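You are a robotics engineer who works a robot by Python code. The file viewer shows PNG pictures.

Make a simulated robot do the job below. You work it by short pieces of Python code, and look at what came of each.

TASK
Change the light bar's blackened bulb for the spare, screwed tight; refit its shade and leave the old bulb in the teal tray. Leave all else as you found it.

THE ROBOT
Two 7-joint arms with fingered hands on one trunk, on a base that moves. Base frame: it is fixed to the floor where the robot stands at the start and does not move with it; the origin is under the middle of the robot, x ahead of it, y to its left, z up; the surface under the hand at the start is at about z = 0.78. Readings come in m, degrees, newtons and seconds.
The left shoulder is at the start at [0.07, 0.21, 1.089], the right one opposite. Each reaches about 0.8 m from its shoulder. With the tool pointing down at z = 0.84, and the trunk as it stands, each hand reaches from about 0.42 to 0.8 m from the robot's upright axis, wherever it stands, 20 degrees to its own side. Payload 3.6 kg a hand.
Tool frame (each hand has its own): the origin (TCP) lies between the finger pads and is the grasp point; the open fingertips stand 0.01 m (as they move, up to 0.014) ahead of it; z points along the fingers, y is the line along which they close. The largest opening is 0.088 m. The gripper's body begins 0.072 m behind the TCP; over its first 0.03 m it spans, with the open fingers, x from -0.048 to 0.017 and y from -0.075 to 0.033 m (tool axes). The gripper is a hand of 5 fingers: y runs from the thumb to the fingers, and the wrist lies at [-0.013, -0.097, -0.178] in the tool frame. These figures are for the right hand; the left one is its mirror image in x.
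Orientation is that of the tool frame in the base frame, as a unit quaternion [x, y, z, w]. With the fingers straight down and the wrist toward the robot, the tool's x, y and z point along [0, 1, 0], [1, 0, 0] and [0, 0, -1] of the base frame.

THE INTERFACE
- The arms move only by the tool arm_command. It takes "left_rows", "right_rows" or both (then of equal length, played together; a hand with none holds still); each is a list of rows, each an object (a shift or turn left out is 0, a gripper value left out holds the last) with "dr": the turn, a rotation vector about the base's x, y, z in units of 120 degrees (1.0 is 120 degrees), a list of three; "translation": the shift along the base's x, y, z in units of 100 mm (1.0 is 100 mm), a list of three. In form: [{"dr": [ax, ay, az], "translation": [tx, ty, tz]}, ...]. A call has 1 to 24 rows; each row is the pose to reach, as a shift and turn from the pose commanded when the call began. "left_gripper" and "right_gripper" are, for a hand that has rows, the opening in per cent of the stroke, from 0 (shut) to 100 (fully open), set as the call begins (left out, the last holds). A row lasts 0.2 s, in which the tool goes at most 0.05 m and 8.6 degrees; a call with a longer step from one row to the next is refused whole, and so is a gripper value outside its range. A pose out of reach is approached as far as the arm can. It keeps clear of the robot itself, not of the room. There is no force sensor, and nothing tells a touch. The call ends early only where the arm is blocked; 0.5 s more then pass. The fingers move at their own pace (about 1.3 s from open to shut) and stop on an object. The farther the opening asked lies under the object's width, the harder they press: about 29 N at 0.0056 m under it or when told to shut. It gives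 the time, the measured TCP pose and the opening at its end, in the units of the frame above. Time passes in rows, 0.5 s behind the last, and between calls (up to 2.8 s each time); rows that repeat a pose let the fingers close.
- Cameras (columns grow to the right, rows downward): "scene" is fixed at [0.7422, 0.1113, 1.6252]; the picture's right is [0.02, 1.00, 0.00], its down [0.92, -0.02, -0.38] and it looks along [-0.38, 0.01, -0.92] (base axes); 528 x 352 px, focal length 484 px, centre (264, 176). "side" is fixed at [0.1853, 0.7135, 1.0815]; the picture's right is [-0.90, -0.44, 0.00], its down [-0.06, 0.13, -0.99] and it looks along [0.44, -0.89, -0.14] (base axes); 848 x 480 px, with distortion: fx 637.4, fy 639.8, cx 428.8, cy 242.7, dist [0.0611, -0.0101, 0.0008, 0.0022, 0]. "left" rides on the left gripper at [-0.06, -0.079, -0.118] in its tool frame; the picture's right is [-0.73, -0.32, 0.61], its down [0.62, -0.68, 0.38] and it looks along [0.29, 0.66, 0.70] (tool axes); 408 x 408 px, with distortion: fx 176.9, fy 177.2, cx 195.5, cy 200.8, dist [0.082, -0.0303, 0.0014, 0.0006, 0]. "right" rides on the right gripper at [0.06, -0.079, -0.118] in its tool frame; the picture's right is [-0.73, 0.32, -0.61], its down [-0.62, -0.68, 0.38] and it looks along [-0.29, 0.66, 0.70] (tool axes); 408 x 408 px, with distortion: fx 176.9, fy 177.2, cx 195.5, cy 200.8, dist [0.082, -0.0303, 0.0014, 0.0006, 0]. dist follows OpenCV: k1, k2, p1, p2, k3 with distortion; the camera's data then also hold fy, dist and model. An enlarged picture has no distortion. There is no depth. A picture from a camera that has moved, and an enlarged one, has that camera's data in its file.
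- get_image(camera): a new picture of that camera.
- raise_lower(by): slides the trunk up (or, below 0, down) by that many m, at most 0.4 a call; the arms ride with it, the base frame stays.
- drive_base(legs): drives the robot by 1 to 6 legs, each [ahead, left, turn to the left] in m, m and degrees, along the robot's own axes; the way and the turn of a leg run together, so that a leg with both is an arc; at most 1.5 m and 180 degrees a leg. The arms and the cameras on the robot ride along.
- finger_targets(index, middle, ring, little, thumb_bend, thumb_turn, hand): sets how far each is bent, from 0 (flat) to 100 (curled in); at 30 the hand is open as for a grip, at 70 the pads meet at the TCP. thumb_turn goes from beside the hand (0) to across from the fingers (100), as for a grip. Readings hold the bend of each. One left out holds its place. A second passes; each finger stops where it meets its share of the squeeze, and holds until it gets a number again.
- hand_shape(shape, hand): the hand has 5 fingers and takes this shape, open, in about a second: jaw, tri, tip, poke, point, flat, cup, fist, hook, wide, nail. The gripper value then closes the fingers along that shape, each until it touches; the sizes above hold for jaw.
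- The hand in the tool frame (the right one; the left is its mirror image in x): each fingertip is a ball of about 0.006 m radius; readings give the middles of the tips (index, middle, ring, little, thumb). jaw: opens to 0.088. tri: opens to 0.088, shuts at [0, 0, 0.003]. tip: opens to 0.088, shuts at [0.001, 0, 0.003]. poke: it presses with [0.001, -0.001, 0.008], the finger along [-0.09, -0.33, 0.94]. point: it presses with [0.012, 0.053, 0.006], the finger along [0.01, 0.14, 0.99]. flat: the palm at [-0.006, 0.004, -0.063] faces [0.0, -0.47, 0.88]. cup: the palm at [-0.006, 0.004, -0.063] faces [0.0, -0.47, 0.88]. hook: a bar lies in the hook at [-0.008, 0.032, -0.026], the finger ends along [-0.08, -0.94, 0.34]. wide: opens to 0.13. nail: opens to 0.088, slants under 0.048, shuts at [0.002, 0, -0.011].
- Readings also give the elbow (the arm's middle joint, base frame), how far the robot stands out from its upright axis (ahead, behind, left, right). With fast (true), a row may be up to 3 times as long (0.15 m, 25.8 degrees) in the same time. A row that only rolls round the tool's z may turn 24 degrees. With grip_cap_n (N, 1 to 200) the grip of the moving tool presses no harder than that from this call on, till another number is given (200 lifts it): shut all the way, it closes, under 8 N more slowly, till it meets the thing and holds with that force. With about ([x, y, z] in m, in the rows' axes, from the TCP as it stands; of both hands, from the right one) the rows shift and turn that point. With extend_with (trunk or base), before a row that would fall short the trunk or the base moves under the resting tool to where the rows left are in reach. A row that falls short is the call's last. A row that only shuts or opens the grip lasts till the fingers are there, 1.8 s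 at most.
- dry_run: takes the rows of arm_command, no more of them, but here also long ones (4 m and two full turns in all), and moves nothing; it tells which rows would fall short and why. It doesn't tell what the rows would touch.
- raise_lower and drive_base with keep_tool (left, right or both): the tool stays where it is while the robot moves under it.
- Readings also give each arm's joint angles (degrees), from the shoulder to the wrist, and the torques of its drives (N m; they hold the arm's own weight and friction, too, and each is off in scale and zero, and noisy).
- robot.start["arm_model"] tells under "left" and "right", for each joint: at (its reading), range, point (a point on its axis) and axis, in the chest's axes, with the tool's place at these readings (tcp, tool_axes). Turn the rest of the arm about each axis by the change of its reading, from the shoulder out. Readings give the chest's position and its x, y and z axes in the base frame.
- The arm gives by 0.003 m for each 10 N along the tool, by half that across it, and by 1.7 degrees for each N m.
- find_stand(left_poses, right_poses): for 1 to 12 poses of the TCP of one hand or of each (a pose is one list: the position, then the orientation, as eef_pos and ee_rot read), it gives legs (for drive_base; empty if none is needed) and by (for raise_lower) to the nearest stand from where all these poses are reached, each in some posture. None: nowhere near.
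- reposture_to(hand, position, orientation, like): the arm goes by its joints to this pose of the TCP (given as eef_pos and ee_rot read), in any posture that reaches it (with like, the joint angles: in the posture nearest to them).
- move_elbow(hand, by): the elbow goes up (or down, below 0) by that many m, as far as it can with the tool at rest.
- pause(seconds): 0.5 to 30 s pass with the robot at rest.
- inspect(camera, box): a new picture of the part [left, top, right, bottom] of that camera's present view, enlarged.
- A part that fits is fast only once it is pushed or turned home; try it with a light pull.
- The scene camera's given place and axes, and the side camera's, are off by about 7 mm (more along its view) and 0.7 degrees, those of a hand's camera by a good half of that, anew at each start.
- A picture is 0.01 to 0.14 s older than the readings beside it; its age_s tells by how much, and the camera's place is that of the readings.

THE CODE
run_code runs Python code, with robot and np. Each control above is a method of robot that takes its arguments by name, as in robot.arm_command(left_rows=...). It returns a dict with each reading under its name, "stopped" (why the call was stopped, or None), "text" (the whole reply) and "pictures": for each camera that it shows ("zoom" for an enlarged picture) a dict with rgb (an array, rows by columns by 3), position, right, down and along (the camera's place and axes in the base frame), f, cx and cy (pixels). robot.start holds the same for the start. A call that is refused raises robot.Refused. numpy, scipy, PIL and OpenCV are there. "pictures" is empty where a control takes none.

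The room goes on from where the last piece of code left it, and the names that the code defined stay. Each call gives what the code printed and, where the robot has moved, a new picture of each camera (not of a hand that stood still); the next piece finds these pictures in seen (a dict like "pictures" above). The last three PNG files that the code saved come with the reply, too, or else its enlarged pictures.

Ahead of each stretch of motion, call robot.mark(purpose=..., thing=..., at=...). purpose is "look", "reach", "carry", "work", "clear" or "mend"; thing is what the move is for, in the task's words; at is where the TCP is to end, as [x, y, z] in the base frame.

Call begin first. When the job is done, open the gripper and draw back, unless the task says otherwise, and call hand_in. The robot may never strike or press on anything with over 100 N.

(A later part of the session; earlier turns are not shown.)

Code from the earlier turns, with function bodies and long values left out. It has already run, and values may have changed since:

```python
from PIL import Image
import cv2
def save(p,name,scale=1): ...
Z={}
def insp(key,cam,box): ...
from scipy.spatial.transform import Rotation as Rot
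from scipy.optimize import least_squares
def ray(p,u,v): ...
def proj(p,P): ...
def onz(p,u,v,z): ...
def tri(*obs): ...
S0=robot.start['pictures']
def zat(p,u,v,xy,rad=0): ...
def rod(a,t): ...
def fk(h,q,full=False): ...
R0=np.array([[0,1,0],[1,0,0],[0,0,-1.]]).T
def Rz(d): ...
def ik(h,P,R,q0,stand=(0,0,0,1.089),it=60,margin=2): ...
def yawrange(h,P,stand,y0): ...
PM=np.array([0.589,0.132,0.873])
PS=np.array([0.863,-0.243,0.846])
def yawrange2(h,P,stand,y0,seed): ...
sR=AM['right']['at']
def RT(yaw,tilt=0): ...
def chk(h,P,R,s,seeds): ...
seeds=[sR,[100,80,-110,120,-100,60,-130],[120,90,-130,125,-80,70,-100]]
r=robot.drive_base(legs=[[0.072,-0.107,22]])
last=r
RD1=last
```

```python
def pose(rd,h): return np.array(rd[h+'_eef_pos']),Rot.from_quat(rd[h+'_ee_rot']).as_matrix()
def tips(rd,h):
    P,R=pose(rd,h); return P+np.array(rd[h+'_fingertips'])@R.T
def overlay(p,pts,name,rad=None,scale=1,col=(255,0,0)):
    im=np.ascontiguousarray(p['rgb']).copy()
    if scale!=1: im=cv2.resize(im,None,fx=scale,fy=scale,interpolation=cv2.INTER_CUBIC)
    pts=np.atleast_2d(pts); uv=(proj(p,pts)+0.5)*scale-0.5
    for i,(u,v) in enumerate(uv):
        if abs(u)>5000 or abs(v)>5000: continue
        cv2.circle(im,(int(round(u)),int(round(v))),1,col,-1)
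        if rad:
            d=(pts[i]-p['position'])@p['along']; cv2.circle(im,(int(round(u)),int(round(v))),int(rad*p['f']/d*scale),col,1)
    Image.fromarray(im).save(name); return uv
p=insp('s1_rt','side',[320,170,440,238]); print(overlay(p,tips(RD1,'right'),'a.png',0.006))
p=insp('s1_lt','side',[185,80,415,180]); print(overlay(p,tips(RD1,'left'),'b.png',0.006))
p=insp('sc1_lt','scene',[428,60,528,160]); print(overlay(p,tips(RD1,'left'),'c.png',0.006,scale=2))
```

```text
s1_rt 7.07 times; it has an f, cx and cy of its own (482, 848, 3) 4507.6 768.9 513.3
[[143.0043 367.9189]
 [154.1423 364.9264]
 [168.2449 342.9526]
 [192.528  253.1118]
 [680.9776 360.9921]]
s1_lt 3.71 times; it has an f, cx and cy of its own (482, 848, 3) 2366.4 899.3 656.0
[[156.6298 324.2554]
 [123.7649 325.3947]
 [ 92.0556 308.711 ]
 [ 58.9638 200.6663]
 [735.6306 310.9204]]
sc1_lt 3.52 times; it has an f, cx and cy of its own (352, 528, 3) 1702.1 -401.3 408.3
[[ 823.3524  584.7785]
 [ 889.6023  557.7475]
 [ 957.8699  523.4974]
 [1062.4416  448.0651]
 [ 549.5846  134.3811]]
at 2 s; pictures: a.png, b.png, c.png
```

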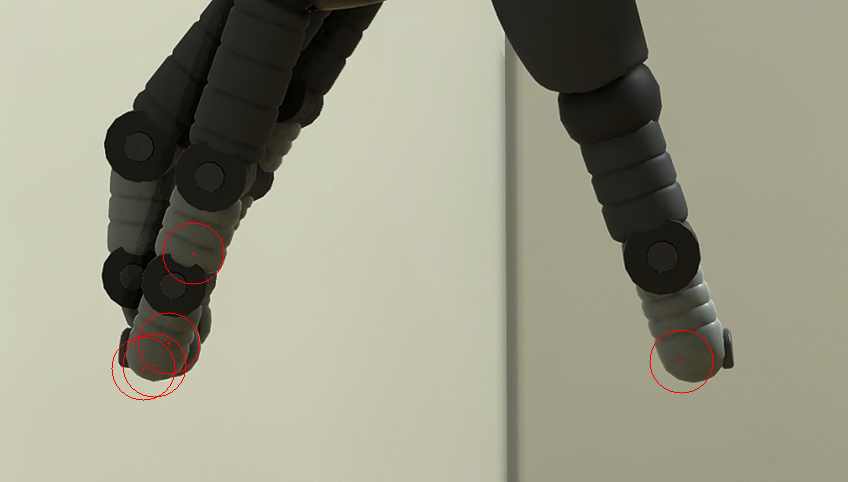

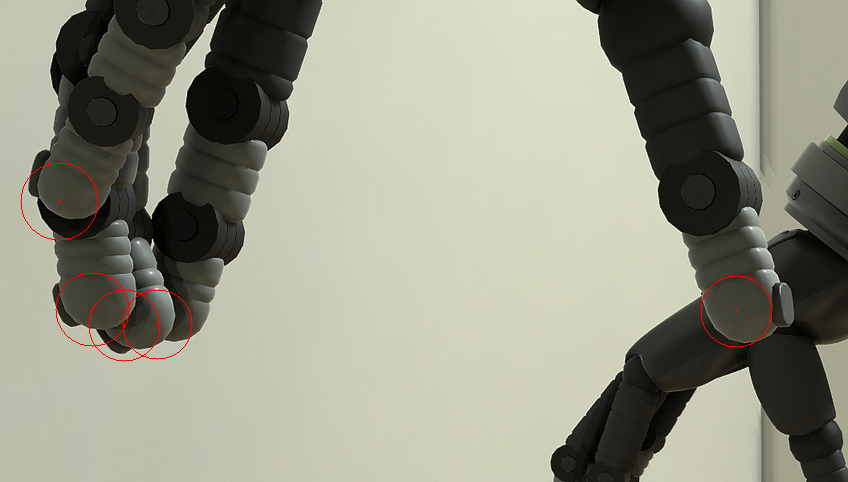

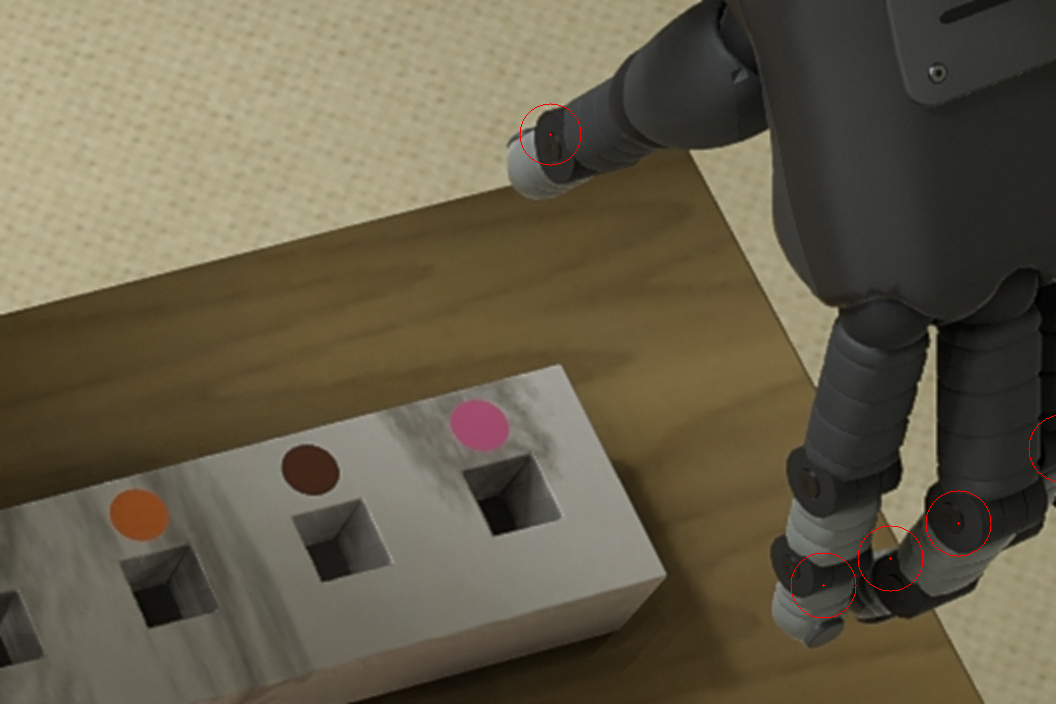

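```python
from scipy.ndimage import map_coordinates, gaussian_filter
def cone_pts(p,d,a,n=120):
    e1=np.cross(d,[0.3,0.5,0.8]);e1/=np.linalg.norm(e1);e2=np.cross(d,e1);t=np.linspace(0,2*np.pi,n,endpoint=False)
    return proj(p,p['position']+np.cos(a)*d+np.sin(a)*(np.outer(np.cos(t),e1)+np.outer(np.sin(t),e2)))
def fit_cone(p,uv):
    D=np.array([ray(p,u,v)[1] for u,v in uv]); w=np.linalg.lstsq(D,np.ones(len(D)),rcond=None)[0]
    d=w/np.linalg.norm(w); return d,np.mean(np.arccos(np.clip(D@d,-1,1))),D
def sphere(p,uv0,name=None,win=5,mask=None):
    """uv0: rough outline points; returns centre pixel, half angle"""
    d,a,_=fit_cone(p,uv0); im=gaussian_filter(p['rgb'].astype(float),(1,1,0)); H,W=im.shape[:2]
    for w in (win,3,2):
        c=cone_pts(p,d,a); c2=cone_pts(p,d,a*1.02); n=c2-c; n/=np.linalg.norm(n,axis=1)[:,None]
        s=np.arange(-w-1,w+1.01,0.25); E=[]
        for ci,ni in zip(c,n):
            if not(5<ci[0]<W-5 and 5<ci[1]<H-5): continue
            if mask is not None and not mask(*ci): continue
            pr=np.stack([map_coordinates(im[...,k],[ci[1]+s*ni[1],ci[0]+s*ni[0]],order=1) for k in range(3)],1)
            g=np.linalg.norm(pr[8:]-pr[:-8],axis=1); j=g.argmax()
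            if g[j]>4 and 0<j<len(g)-1: E.append(ci+ni*s[j+4])
        E=np.array(E); _,_,D=fit_cone(p,E)
        e1=np.cross(d,[0.3,0.5,0.8]);e1/=np.linalg.norm(e1);e2=np.cross(d,e1)
        def res(x):
            dd=d+x[0]*e1+x[1]*e2;dd/=np.linalg.norm(dd); return (np.arccos(np.clip(D@dd,-1,1))-x[2])*p['f']
        so=least_squares(res,[0,0,a],loss='cauchy',f_scale=0.5,x_scale=1e-3); d=d+so.x[0]*e1+so.x[1]*e2;d/=np.linalg.norm(d);a=so.x[2]
    uv=proj(p,p['position']+d)[0]
    if name:
        o=np.ascontiguousarray(p['rgb']).copy()
        for q in cone_pts(p,d,a): cv2.circle(o,(int(round(q[0])),int(round(q[1]))),0,(255,0,0),-1)
        Image.fromarray(o).save(name)
    print('sphere',uv.round(1),'dist for R=22.5: %.4f'%(0.0225/np.sin(a)),'inl',int((abs(so.fun)<0.7).sum()),'/',len(E))
    return uv,a
def circ(u,v,r): return [(u+r,v),(u,v+r),(u-r,v),(u,v-r)]
SP={}
SP['M','scene','sc_mid']=sphere(Z['sc_mid'],circ(249.5,158,84))
SP['M','side','s_mid']=sphere(Z['s_mid'],circ(433.5,175,73),mask=lambda u,v:v<215)
SP['L','side','s_mid']=sphere(Z['s_mid'],circ(335.5,306,88),mask=lambda u,v:v<345)
SP['R','side','s_spare']=sphere(Z['s_spare'],circ(541,391,118),mask=lambda u,v:v<440)
SP['S','side','s_spare']=sphere(Z['s_spare'],circ(356.5,172,83),mask=lambda u,v:v<210)
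SP['L','scene','sc_bar']=sphere(Z['sc_bar'],circ(417,100,32.5))
SP['R','scene','sc_bar']=sphere(Z['sc_bar'],circ(111,229,34))
SP['M','right','r1_mid']=sphere(Z['r1_mid'],[(92,183),(177,113),(280,197),(195,263),(120,130),(250,140)],'a.png')
SP['S','right','r1_spare']=sphere(Z['r1_spare'],[(240,152),(215,160),(220,252),(260,266),(295,254),(308,236)],'b.png',mask=lambda u,v:(u>215 and v>238) or (v<165 and 212<u<255))
SP['L','left','l1_left']=sphere(Z['l1_left'],[(169,243),(235,188),(286,222),(200,198),(270,198),(220,275)],'c.png',mask=lambda u,v:v<250)
SP['M','left','l_bar']=sphere(Z['l_bar'],[(262,243),(290,220),(311,235),(285,259)],win=3)
SP['L','left','l_bar']=sphere(Z['l_bar'],[(207,324),(231,304),(252,322),(230,343)],win=3)
SP['R','left','l_bar']=sphere(Z['l_bar'],[(318,160),(355,130),(374,143),(345,175)],win=3,mask=lambda u,v:v<160)
```

```text
sphere [249.4 158.1] dist for R=22.5: 0.7951 inl 103 / 117
sphere [433.2 177.7] dist for R=22.5: 0.7535 inl 74 / 80
sphere [335.4 307.2] dist for R=22.5: 0.6360 inl 77 / 77
sphere [540.9 391.9] dist for R=22.5: 0.8506 inl 69 / 73
sphere [356.1 171.3] dist for R=22.5: 1.2188 inl 67 / 78
sphere [417. 100.] dist for R=22.5: 0.8057 inl 112 / 113
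sphere [110.6 228.1] dist for R=22.5: 0.7785 inl 99 / 118
sphere [191.  189.8] dist for R=22.5: 0.2793 inl 117 / 118
sphere [251.5 207.4] dist for R=22.5: 0.5240 inl 44 / 52
sphere [224.3 232. ] dist for R=22.5: 0.3750 inl 74 / 74
sphere [285.6 239.9] dist for R=22.5: 0.4019 inl 117 / 120
sphere [228.4 323.7] dist for R=22.5: 0.3542 inl 87 / 98
sphere [343.4 153.5] dist for R=22.5: 0.4630 inl 71 / 71
at 2 s; pictures: a.png, b.png, c.png
```

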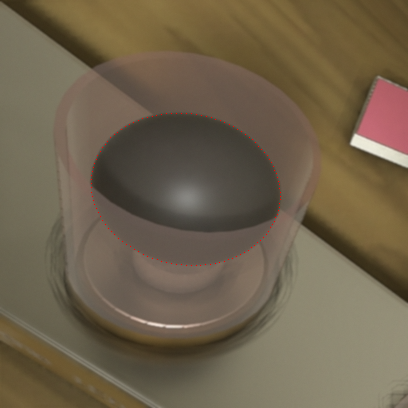

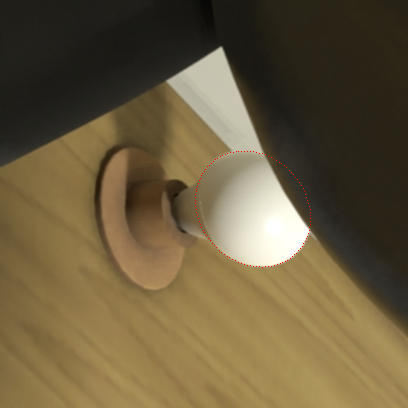

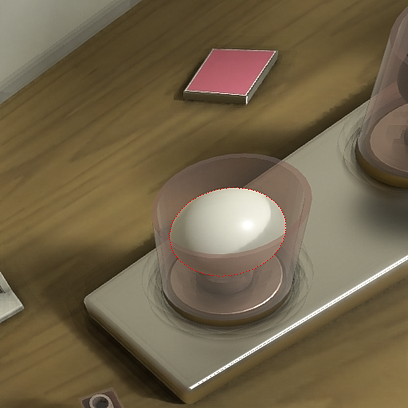

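```python
p=insp('r1_th','right',[130,260,198,328]); print(overlay(p,tips(RD1,'right'),'a.png',0.006,scale=2))
p=insp('l1_th','left',[188,250,256,318]); print(overlay(p,tips(RD1,'left'),'b.png',0.006,scale=2))
p=insp('l1_blk','left',[220,270,400,390]); save(p,'c.png',2)
```

```text
r1_th 6.11 times; it has an f, cx and cy of its own (408, 408, 3) 1081.1 392.9 -348.0
[[ 861.49   -774.048 ]
 [ 971.0699 -674.3707]
 [1098.8468 -590.8689]
 [1334.5416 -541.279 ]
 [ 402.6691  461.6618]]
l1_th 6.09 times; it has an f, cx and cy of its own (408, 408, 3) 1077.1 45.3 -288.4
[[ -17.6687 -665.6719]
 [-130.6272 -564.4958]
 [-254.1082 -481.0404]
 [-495.4437 -441.2637]
 [ 426.8151  540.884 ]]
l1_blk 2.33 times; it has an f, cx and cy of its own (408, 408, 3) 412.8 -54.1 -84.9
at 2 s; pictures: a.png, b.png, c.png
```

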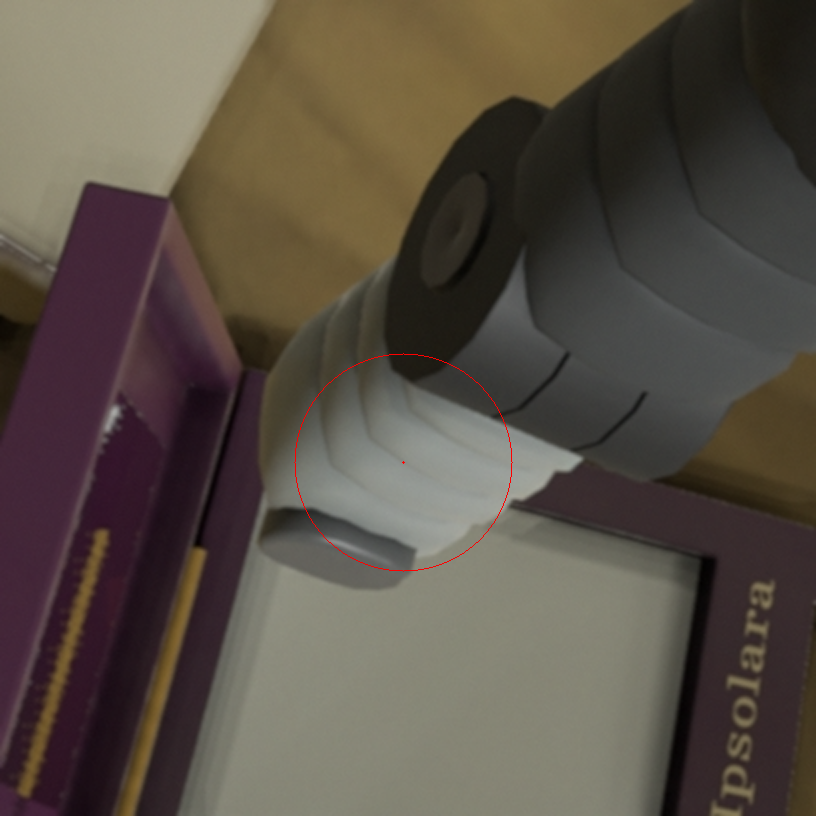

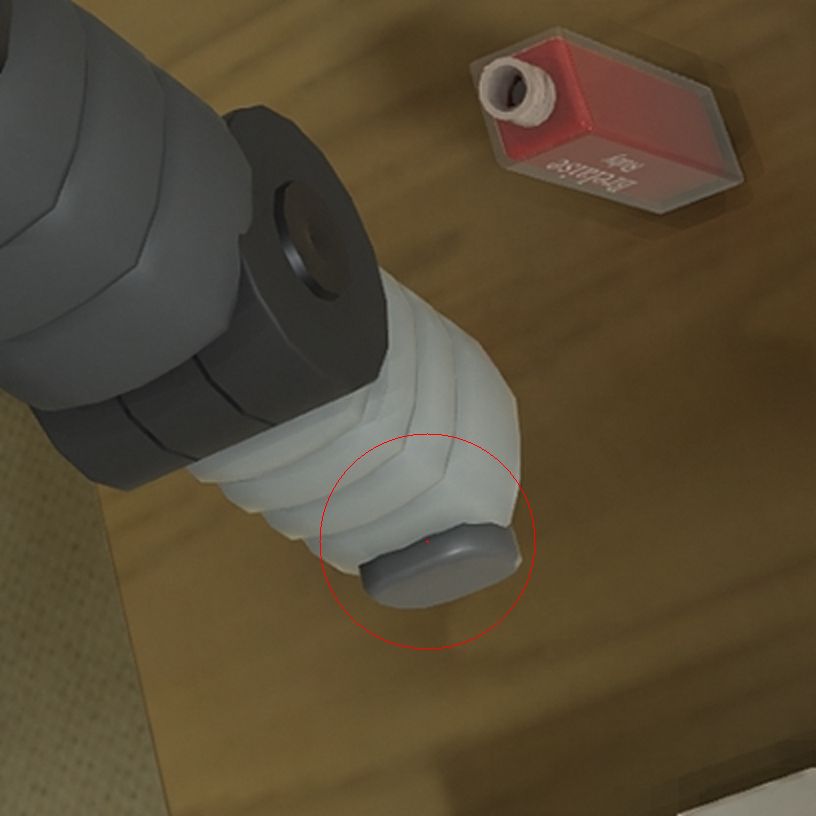

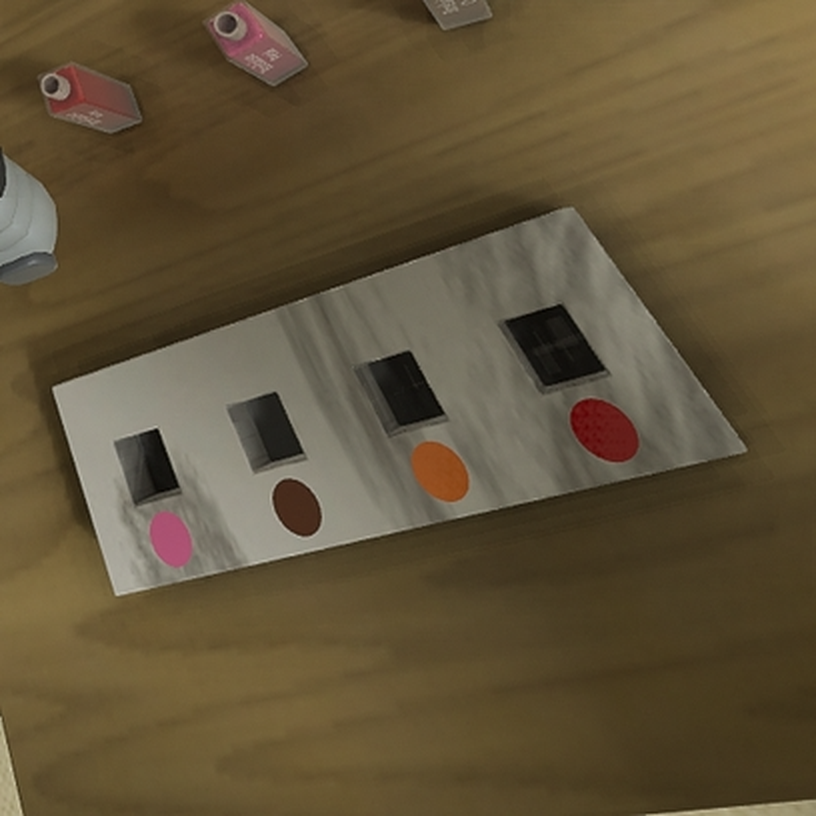

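```python
CAMS=['scene','side','left','right']
def corr(p,x):
    A=np.array([p['right'],p['down'],p['along']]).T
    U,_,Vt=np.linalg.svd(A);A=U@Vt
    B=A@Rot.from_rotvec(x[3:6]).as_matrix(); q=dict(p)
    q['position']=np.array(p['position'])+A@x[:3]; q['right'],q['down'],q['along']=B.T; return q
h2=lambda u,v:((u+0.5)/2-0.5,(v+0.5)/2-0.5)
OBS=[] # cam,pic,name or xyz,uv,sigma(m at the point)
for (n,c,k),(uv,a) in SP.items(): OBS.append((c,Z[k],n,uv,0.0005 if n!='S' else 0.001,a))
tR=tips(RD1,'right');tL=tips(RD1,'left')
OBS+=[('side',Z['s1_rt'],tR[4],(692,350),0.0007,None),('side',Z['s1_rt'],tR[0],(158,351),0.0007,None),
 ('side',Z['s1_lt'],tL[4],(741,308),0.0007,None),('side',Z['s1_lt'],tL[3],(72,187),0.0008,None),('side',Z['s1_lt'],tL[2],(95,294),0.0008,None),
 ('scene',Z['sc1_lt'],tL[4],h2(539,167),0.0008,None),('scene',Z['sc1_lt'],tL[0],h2(804,611),0.0008,None),
 ('right',Z['r1_th'],tR[4],h2(372,440),0.001,None),('left',Z['l1_th'],tL[4],h2(415,468),0.001,None),
 ('scene',Z['sc1_lt'],'dp',h2(479,425),0.0005,None),('scene',Z['sc1_lt'],'do',h2(139,515),0.0005,None),('scene',Z['sc1_lt'],'bc',h2(666,574),0.0006,None),
 ('left',Z['l1_blk'],'dp',h2(171,539),0.0005,None),('left',Z['l1_blk'],'do',h2(440,471),0.0005,None),('left',Z['l1_blk'],'bc',h2(52,387),0.0006,None),
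 ('side',Z['s_seat'],'bt',(395,311),0.0005,None),('scene',Z['sc_bar'],'bt',(514,14),0.0006,None),
 ('side',S0['side'],tips(robot.start,'left')[4],(348.5,146),0.001,None),('side',S0['side'],tips(robot.start,'right')[4],(513,215.5),0.0015,None)]
PT0={'M':PM,'L':[0.547,0.2375,0.872],'R':[0.631,0.027,0.873],'S':PS,'dp':[0.3,0.47,0.81],'do':[0.33,0.38,0.81],'bc':[0.35,0.5,0.81],'bt':[0.5,0.31,0.83]}
def BA():
    global CX,PTS,RB
    names=list(PT0)
    def un(x): return {c:x[6*i:6*i+6] for i,c in enumerate(CAMS)},{n:x[25+3*i:28+3*i] for i,n in enumerate(names)},x[24]
    def res(x):
        C,P,R=un(x); out=[]
        for c,p,n,uv,s,a in OBS:
            q=corr(p,C[c]); X=P[n] if isinstance(n,str) else n
            o,d=ray(q,*uv); v=X-o; e=v-d*(v@d); out+=list(e/s)
            if a is not None: out.append((np.linalg.norm(v)*np.sin(a)-R)/0.0003)
        for c in CAMS:
            k=1 if c in('scene','side') else 0.55
            out+=list(C[c]/(k*np.array([.004,.004,.007,.007,.007,.007])))
        out+=[(P['L'][2]-P['R'][2])/0.0003]+list(((P['L']+P['R'])/2-P['M'])[:2]/0.0003)+[(P['dp'][2]-P['do'][2])/0.0003]
        return np.array(out)
    x0=np.r_[np.zeros(24),0.022,np.concatenate([PT0[n] for n in names])]
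    so=least_squares(res,x0,x_scale=0.003,loss='soft_l1'); CX,PTS,RB=un(so.x)
    sd=np.sqrt(np.diag(np.linalg.inv(so.jac.T@so.jac)))
    print('cost',so.cost,'n',len(so.fun),'max',abs(so.fun).max(),'R',RB)
    for c in CAMS: print(c,CX[c][:3],np.degrees(CX[c][3:]))
    for i,n in enumerate(names): print(n,PTS[n],sd[25+3*i:28+3*i])
BA()
def cp(c,p): return corr(p,CX[c])
```

```text
cost 16.297474923138868 n 137 max 2.2414662190175303 R 0.022311133552978455
scene [-0.0018 -0.0006 -0.0144] [ 0.1318 -0.107  -0.3029]
side [-0.      0.0011  0.0004] [-0.0878 -0.1603 -0.1146]
left [0.001  0.0049 0.0015] [-0.3654  0.2867  0.2667]
right [0.0009 0.0019 0.0011] [ 0.0164  0.0662 -0.4493]
M [0.59   0.1313 0.8696] [0.001  0.0012 0.001 ]
L [0.5466 0.2383 0.8699] [0.0009 0.0009 0.001 ]
R [0.6334 0.024  0.8699] [0.0012 0.0016 0.001 ]
S [ 0.8687 -0.2501  0.8401] [0.0033 0.0037 0.002 ]
dp [0.2936 0.4667 0.8162] [0.0017 0.0018 0.0033]
do [0.3202 0.3699 0.8162] [0.0014 0.0013 0.0032]
bc [0.3402 0.5095 0.8172] [0.0016 0.0021 0.0035]
bt [0.4779 0.3179 0.8552] [0.0009 0.001  0.0012]
at 2 s; pictures: none, as the robot has not moved
```

```python
from scipy.spatial.transform import Slerp
from scipy.interpolate import CubicSpline, PchipInterpolator
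CMD={h:pose(last,h) for h in('left','right')}
def yaw_of(R): return np.degrees(np.arctan2(R[1,1],R[0,1]))
def path(h,wps,n=None,vmax=0.04,wmax=7.5,ease=True):
    """wps: list of (P,R); smooth path from the commanded pose"""
    W=[CMD[h]]+[(np.array(P,float),R) for P,R in wps]
    seg=[max(np.linalg.norm(b[0]-a[0])/vmax,np.degrees(Rot.from_matrix(b[1]@a[1].T).magnitude())/wmax,1e-3) for a,b in zip(W,W[1:])]
    s=np.r_[0,np.cumsum(seg)]
    if n is None: n=max(2,int(np.ceil(s[-1]+(1.5 if ease else 0))))
    v=np.ones(n)
    if ease and n>=4: v[0]=0.5;v[-1]=0.35;v[-2]=0.75
    t=np.minimum(np.cumsum(v)/v.sum()*s[-1],s[-1])
    Pp=PchipInterpolator(s,np.array([w[0] for w in W]))(t); Rs=Slerp(s,Rot.from_matrix(np.array([w[1] for w in W])))(t).as_matrix()
    return list(zip(Pp,Rs))
def rows(h,ps):
    P0,Rr=CMD[h]
    return [{'translation':((np.array(P)-P0)*10).tolist(),'dr':(np.degrees(Rot.from_matrix(R@Rr.T).as_rotvec())/120).tolist()} for P,R in ps]
def rep(r,hs):
    for h in hs:
        P,R=pose(r,h); e=np.degrees(Rot.from_matrix(R@CMD[h][1].T).as_rotvec())
        print(h,'t',r['clock'],'P',P,'yaw %.1f'%yaw_of(R),'err mm',((P-CMD[h][0])*1000).round(1),'deg',e.round(1),'w',r[h+'_width'])
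        print('   q',r[h+'_joint angles'],'tau',r[h+'_joint torques'],'bend',r[h+'_bend'])
    if r['stopped']: print('STOPPED',r['stopped'])
def go(left=None,right=None,quiet=False,**kw):
    global last
    a={}
    if left is not None and right is not None:
        n=max(len(left),len(right)); left=left+[left[-1]]*(n-len(left)); right=right+[right[-1]]*(n-len(right))
    if left is not None: a['left_rows']=rows('left',left)
    if right is not None: a['right_rows']=rows('right',right)
    r=robot.arm_command(**a,**kw); last=r; hs=[]
    for h,ps in(('left',left),('right',right)):
        if ps is not None: CMD[h]=(np.array(ps[-1][0]),ps[-1][1]); hs.append(h)
    if not quiet or r['stopped']: rep(r,hs)
    if r['stopped']: print(r['text'][:600])
    return r
def dry(left=None,right=None):
    a={}
    if left is not None: a['left_rows']=rows('left',left)
    if right is not None: a['right_rows']=rows('right',right)
    r=robot.dry_run(**a); print(r['text']); return r
M=PTS['M'].copy()
pl=path('left',[([0.555,0.19,0.99],RT(-20)),([M[0],M[1],0.935],RT(-35))])
print(len(pl)); dry(left=pl+[([M[0],M[1],0.878],RT(-35)),([M[0],M[1],0.98],RT(-35))])
```

```text
11
every row is in reach
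left fingertips at the last pose, as now bent (base frame): [[0.626, 0.098, 0.979], [0.635, 0.109, 0.978], [0.643, 0.12, 0.981], [0.649, 0.132, 0.997], [0.548, 0.159, 0.98]]
at 2 s; pictures: scene, side
```

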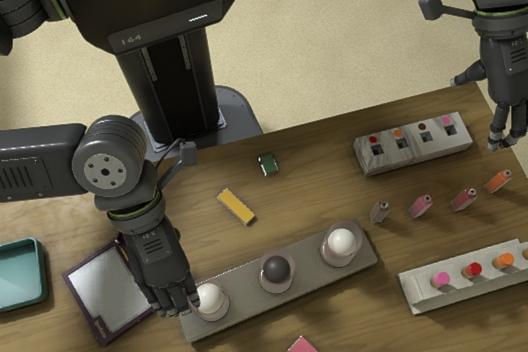

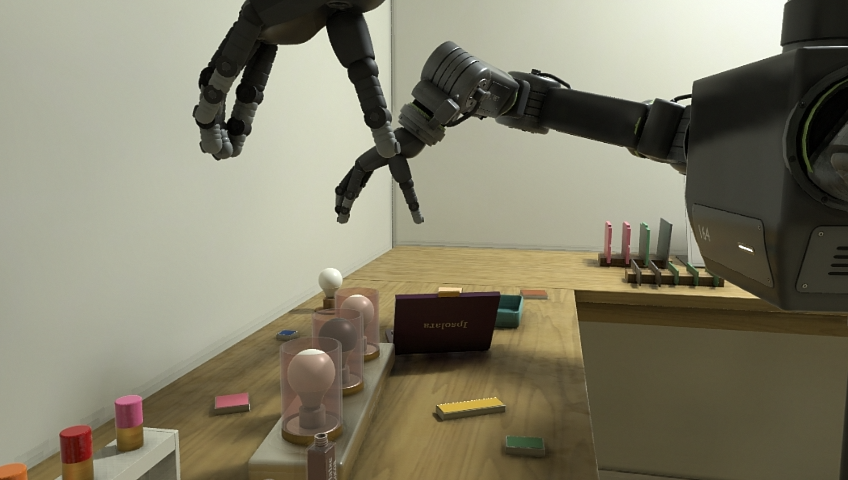

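```python
robot.mark(purpose='reach',thing="the blackened bulb's shade",at=[M[0],M[1],0.878])
r=robot.hand_shape(shape='tri',hand='left'); print(r['left_fingertips'],r['left_bend'],r['left_width'])
r=go(left=pl)
RD2=r
p=insp('s2','side',[270,240,420,400]); overlay(cp('side',p),tips(r,'left'),'a.png',0.006)
p=insp('r2','right',[0,60,140,240]); overlay(cp('right',p),np.vstack([tips(r,'left'),M]),'b.png',0.006,scale=2)
p=insp('l2','left',[150,170,300,320]); overlay(cp('left',p),M,'c.png',RB,scale=2)
```

```text
[[-0.0075, 0.0492, 0.0009], [0.0069, 0.0496, 0.0026], [0.0213, -0.0062, -0.0431], [0.0315, -0.0077, -0.0471], [-0.0007, -0.0501, 0.0005]] [31.0, 30.0, 93.0, 93.0, 30.0, 97.0] 0.0863
left t 6.6 P [0.5878 0.1295 0.9353] yaw -34.7 err mm [-2.2 -1.8  0.3] deg [ 0.1 -0.1  0.3] w 0.0863
   q [100.4, 32.3, -99.5, 96.2, 93.4, -48.3, 7.7] tau [9.43, 0.33, 5.87, -0.44, -0.06, 0.35, 0.0] bend [31.0, 30.0, 95.0, 96.0, 30.0, 97.0]
s2 3.03 times; it has an f, cx and cy of its own (482, 848, 3) 1934.4 677.7 8.2
r2 2.34 times; it has an f, cx and cy of its own (408, 408, 3) 414.6 485.2 317.4
l2 2.77 times; it has an f, cx and cy of its own (408, 408, 3) 490.8 125.4 86.8
at 7 s; pictures: scene, left, side, a.png, b.png, c.png
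```

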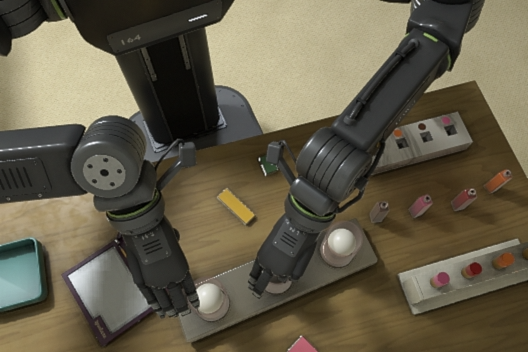

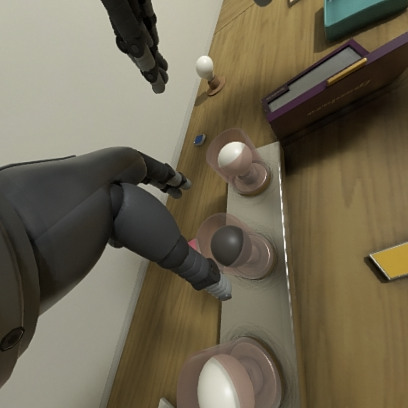

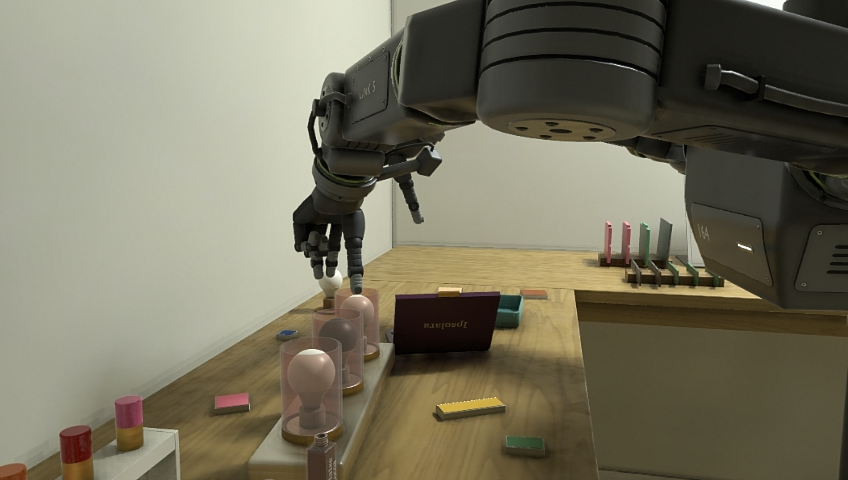

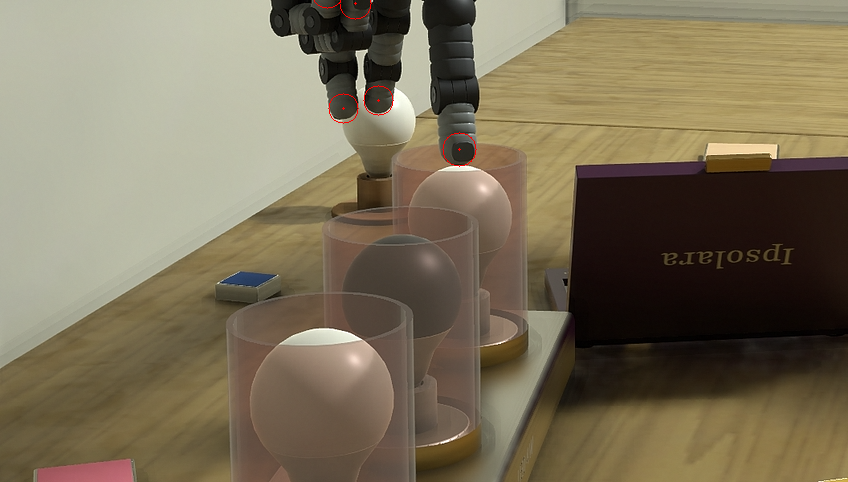

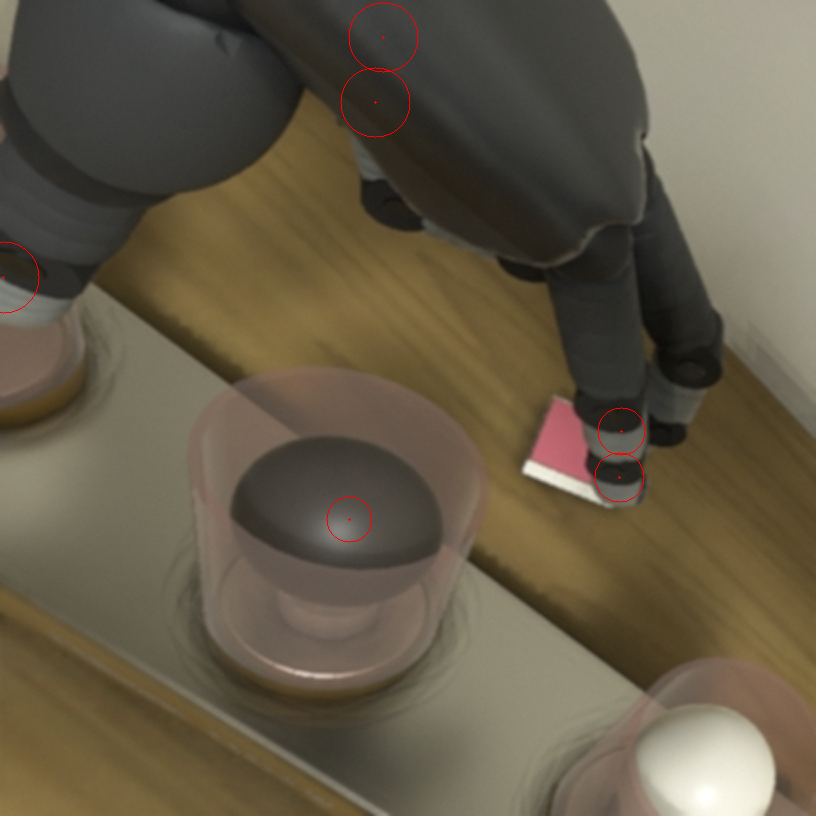

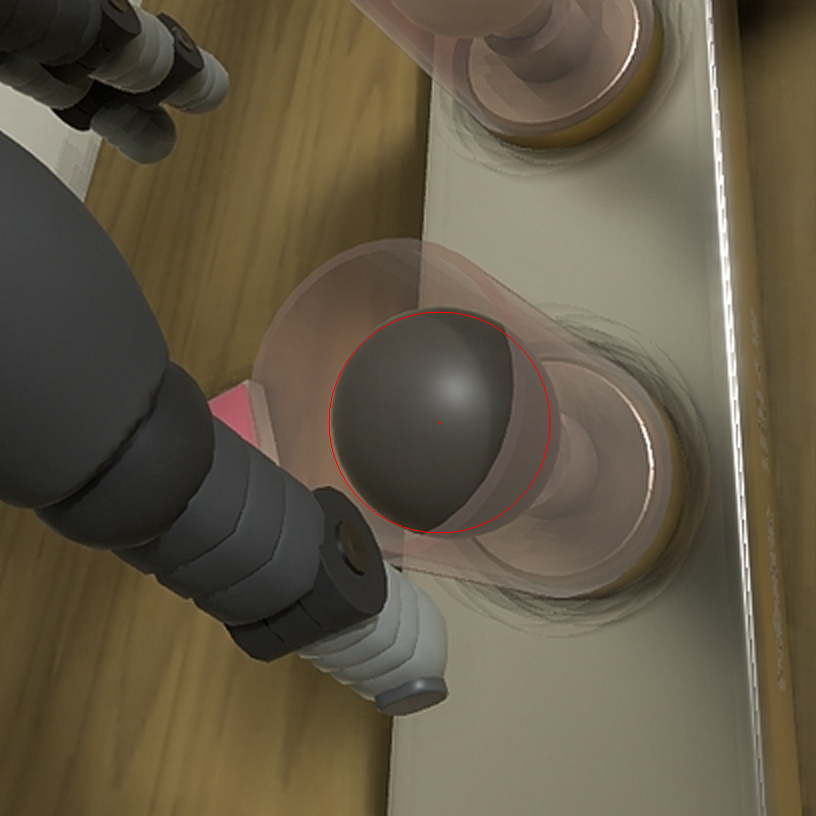

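```python
def pred_outline(c,p,X,R=None):
    q=cp(c,p); v=np.array(X)-q['position']; L=np.linalg.norm(v); return cone_pts(q,v/L,np.arcsin((R or RB)/L),8)
def addsph(n,c,k,s=0.0005,**kw):
    uv,a=sphere(Z[k],pred_outline(c,Z[k],PTS[n]),**kw); OBS.append((c,Z[k],n,uv,s,a))
addsph('M','left','l2',name='a.png')
insp('l2s','left',[172,40,240,108]); addsph('S','left','l2s',name='b.png',win=9,mask=lambda u,v:v<190)
insp('l2r','left',[200,120,280,200]); addsph('R','left','l2r',name='c.png',win=7)
t2=tips(RD2,'left')
OBS+=[('side',Z['s2'],t2[4],(459,149),0.001,None),('side',Z['s2'],t2[1],(343.5,106),0.001,None),('side',Z['s2'],t2[0],(379,99),0.001,None),('right',Z['r2'],t2[0],h2(620,482),0.001,None)]
BA()
def zat(p,u,v,xy,rad=0):
    o,d=ray(p,u,v); h=np.hypot(d[0],d[1]); L=np.hypot(xy[0]-o[0],xy[1]-o[1])-rad
    return o[2]+d[2]/h*L
q=cp('side',Z['s_mid']); print('rim',zat(q,433,117,PTS['M'],0.029),zat(q,433,68,PTS['M'],-0.029))
q=cp('side',Z['s_seat']);Lb=PTS['L']
print('bar top',zat(q,335,377,Lb,0.029),'brass top',zat(q,335,318,Lb,0.029),'spigot top',zat(q,335,308,Lb,0.0245),'socket top',zat(q,335,158,Lb,0.0125))
```

```text
sphere [221.6 209.7] dist for R=22.5: 0.2086 inl 107 / 119
l2s 6.13 times; it has an f, cx and cy of its own (408, 408, 3) 1083.9 141.6 954.2
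sphere [193.8 162.4] dist for R=22.5: 0.5850 inl 71 / 75
l2r 5.18 times; it has an f, cx and cy of its own (408, 408, 3) 916.1 -22.5 411.9
sphere [178.3 199.4] dist for R=22.5: 0.2534 inl 103 / 117
cost 19.48032475571913 n 161 max 2.844131943109551 R 0.022335942142177875
scene [-0.0032  0.     -0.0134] [ 0.1957  0.0407 -0.3099]
side [ 0.0001  0.0008 -0.0003] [-0.1241 -0.1604 -0.1526]
left [0.0005 0.0063 0.0005] [-0.2541  0.1749  0.2782]
right [0.001  0.0015 0.0005] [ 0.004  -0.0168 -0.3857]
M [0.5896 0.1319 0.8695] [0.0007 0.0008 0.0007]
L [0.5462 0.239  0.8697] [0.0007 0.0007 0.0007]
R [0.6328 0.0247 0.8697] [0.0008 0.001  0.0007]
S [ 0.8689 -0.2505  0.8389] [0.0028 0.0031 0.0018]
dp [0.2925 0.4683 0.8152] [0.0014 0.0016 0.0031]
do [0.3192 0.3712 0.8152] [0.0012 0.0011 0.0031]
bc [0.3394 0.511  0.8167] [0.0013 0.0019 0.0033]
bt [0.4775 0.3185 0.8552] [0.0008 0.0008 0.001 ]
rim 0.8961951038988498 0.8962713730873328
bar top 0.8118354948563719 brass top 0.820093437539673 spigot top 0.8194345478713734 socket top 0.8353951466881381
at 7 s; pictures: a.png, b.png, c.png
```

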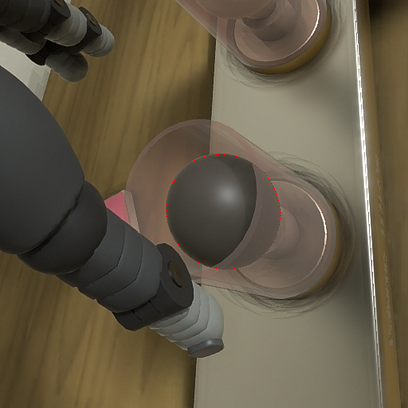

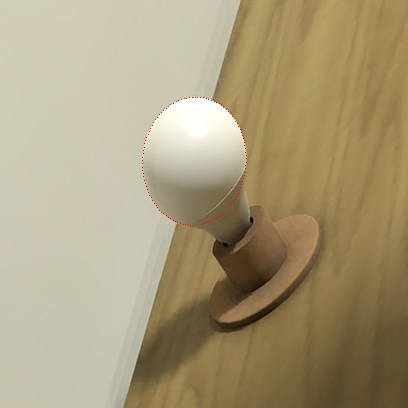

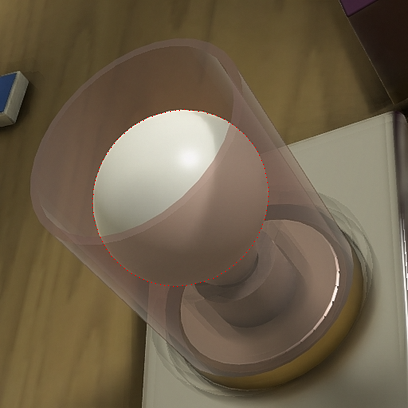

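```python
M=PTS['M'].copy()
CMD['left']=pose(last,'left')
G=np.array([M[0],M[1],0.885])
r=go(left=path('left',[(G,RT(-35))],n=4),left_gripper=88)
print(r['left_fingertips'])
if np.linalg.norm(pose(r,'left')[0]-G)<0.003 and not r['stopped']:
    r=go(left=[CMD['left']],left_gripper=0,grip_cap_n=10)
    print(r['left_fingertips'])
RD3=r
p=insp('s3','side',[270,270,420,410]); overlay(cp('side',p),tips(r,'left'),'a.png',0.006)
p=insp('r3','right',[0,100,120,230]); save(p,'b.png',2)
p=insp('l3','left',[130,160,290,320]); save(p,'c.png',2)
```

```text
left t 7.9 P [0.5912 0.132  0.886 ] yaw -35.4 err mm [1.6 0.1 1. ] deg [ 0.1 -0.1 -0.4] w 0.0758
   q [96.2, 31.5, -102.5, 94.7, 90.3, -43.4, 6.7] tau [8.95, 0.08, 5.75, -0.26, -0.09, 0.42, -0.04] bend [35.0, 34.0, 95.0, 96.0, 36.0, 98.0]
[[-0.0065, 0.0441, 0.0032], [0.0065, 0.0453, 0.0038], [0.0209, -0.0063, -0.0467], [0.0313, -0.007, -0.0513], [-0.0001, -0.0448, 0.0019]]
left t 9.8 P [0.591  0.1321 0.8858] yaw -35.4 err mm [1.4 0.2 0.8] deg [ 0.1 -0.1 -0.4] w 0.0498
   q [96.2, 31.6, -102.5, 94.8, 90.3, -43.4, 6.7] tau [9.15, -0.25, 6.17, -0.55, -0.15, 0.51, -0.01] bend [49.0, 50.0, 97.0, 98.0, 46.0, 99.0]
[[-0.0069, 0.0293, 0.0026], [0.0063, 0.0272, 0.0038], [0.0211, -0.0059, -0.0491], [0.0301, -0.0074, -0.0539], [-0.0011, -0.0341, 0.002]]
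s3 3.47 times; it has an f, cx and cy of its own (482, 848, 3) 2212.4 714.1 -94.1
r3 3.23 times; it has an f, cx and cy of its own (408, 408, 3) 571.0 622.3 315.5
l3 2.60 times; it has an f, cx and cy of its own (408, 408, 3) 459.8 167.9 106.9
at 10 s; pictures: scene, left, side, a.png, b.png, c.png
```

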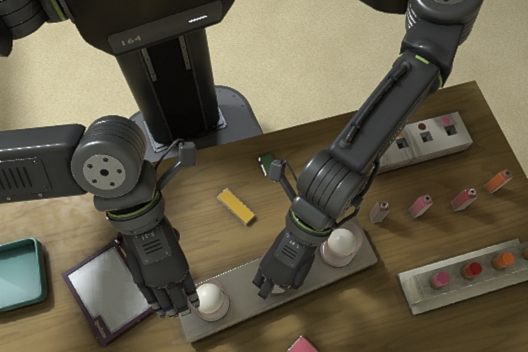

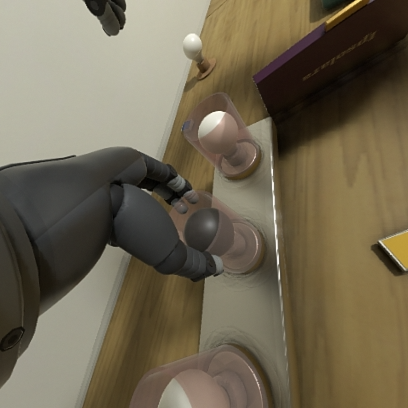

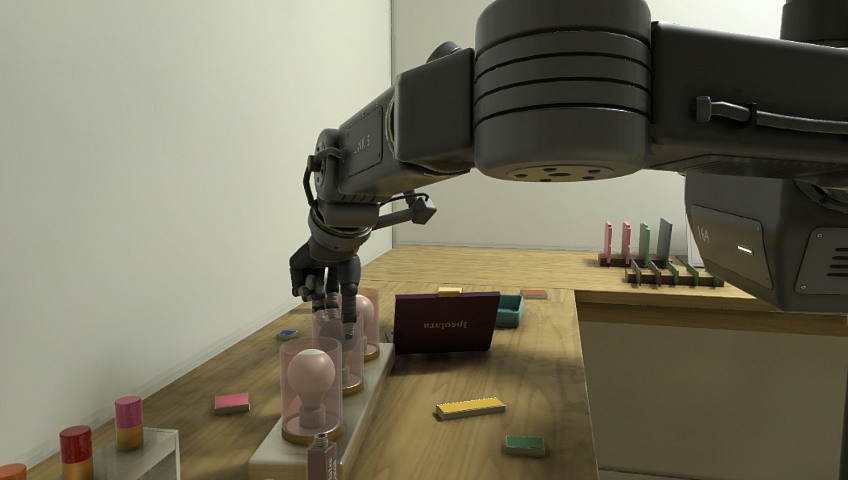

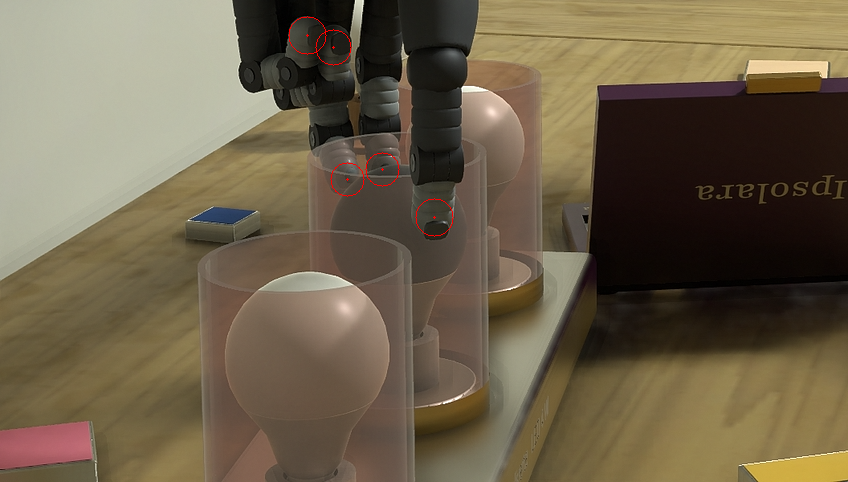

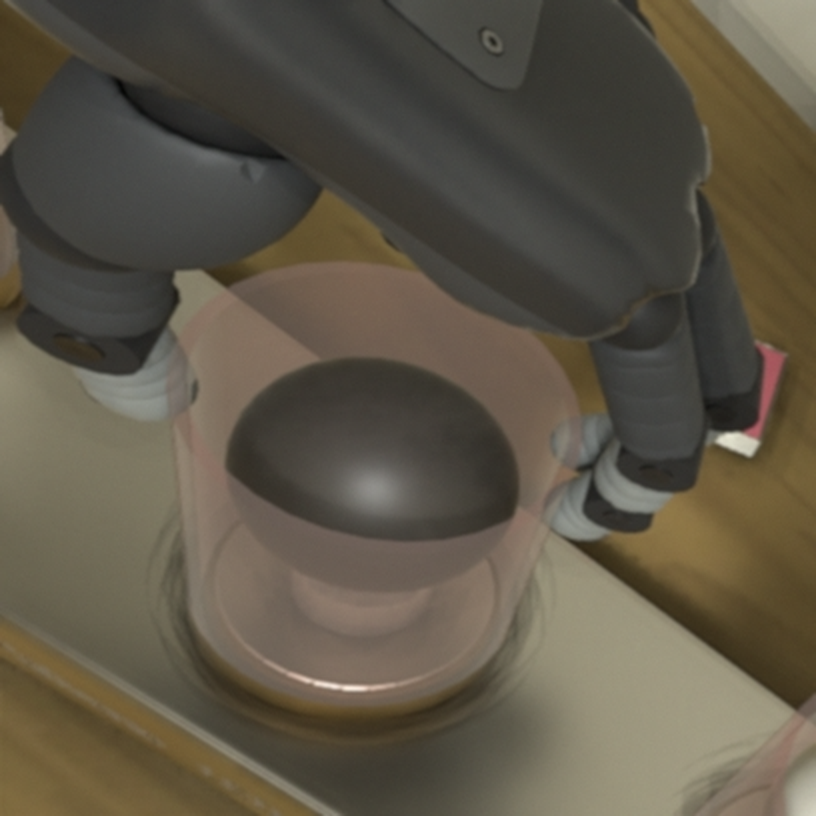

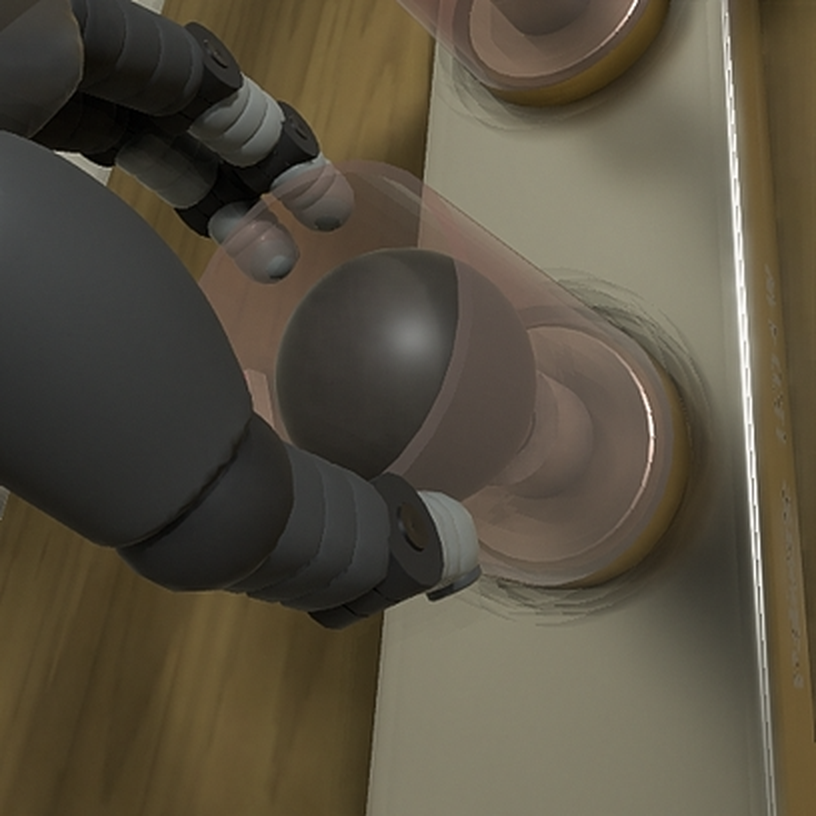

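```python
def ring(c,r,z,n=90):
    t=np.linspace(0,2*np.pi,n,endpoint=False); return np.c_[c[0]+r*np.cos(t),c[1]+r*np.sin(t),np.full(n,z)]
p=insp('s3b','side',[270,290,400,420]); 
a=Z['s_mid']['rgb'][40:420,300:560]; b=p['rgb'][40:420,300:560]
Image.fromarray(np.hstack([a,b,np.clip(abs(a.astype(int)-b)*4,0,255).astype(np.uint8)])).resize((1560,760)).save('a.png')
p=insp('l3b','left',[160,175,230,245]); overlay(cp('left',p),np.vstack([ring(M,0.029,0.8962),ring(M,0.027,0.8962)]),'b.png',scale=2)
overlay(cp('right',Z['r3']),np.vstack([ring(M,0.029,0.8962),ring(M,0.029,0.812)]),'c.png',scale=2);
```

```text
s3b 3.74 times; it has an f, cx and cy of its own (482, 848, 3) 2385.2 774.2 -175.9
l3b 5.84 times; it has an f, cx and cy of its own (408, 408, 3) 1033.9 206.8 150.9
at 10 s; pictures: a.png, b.png, c.png
```

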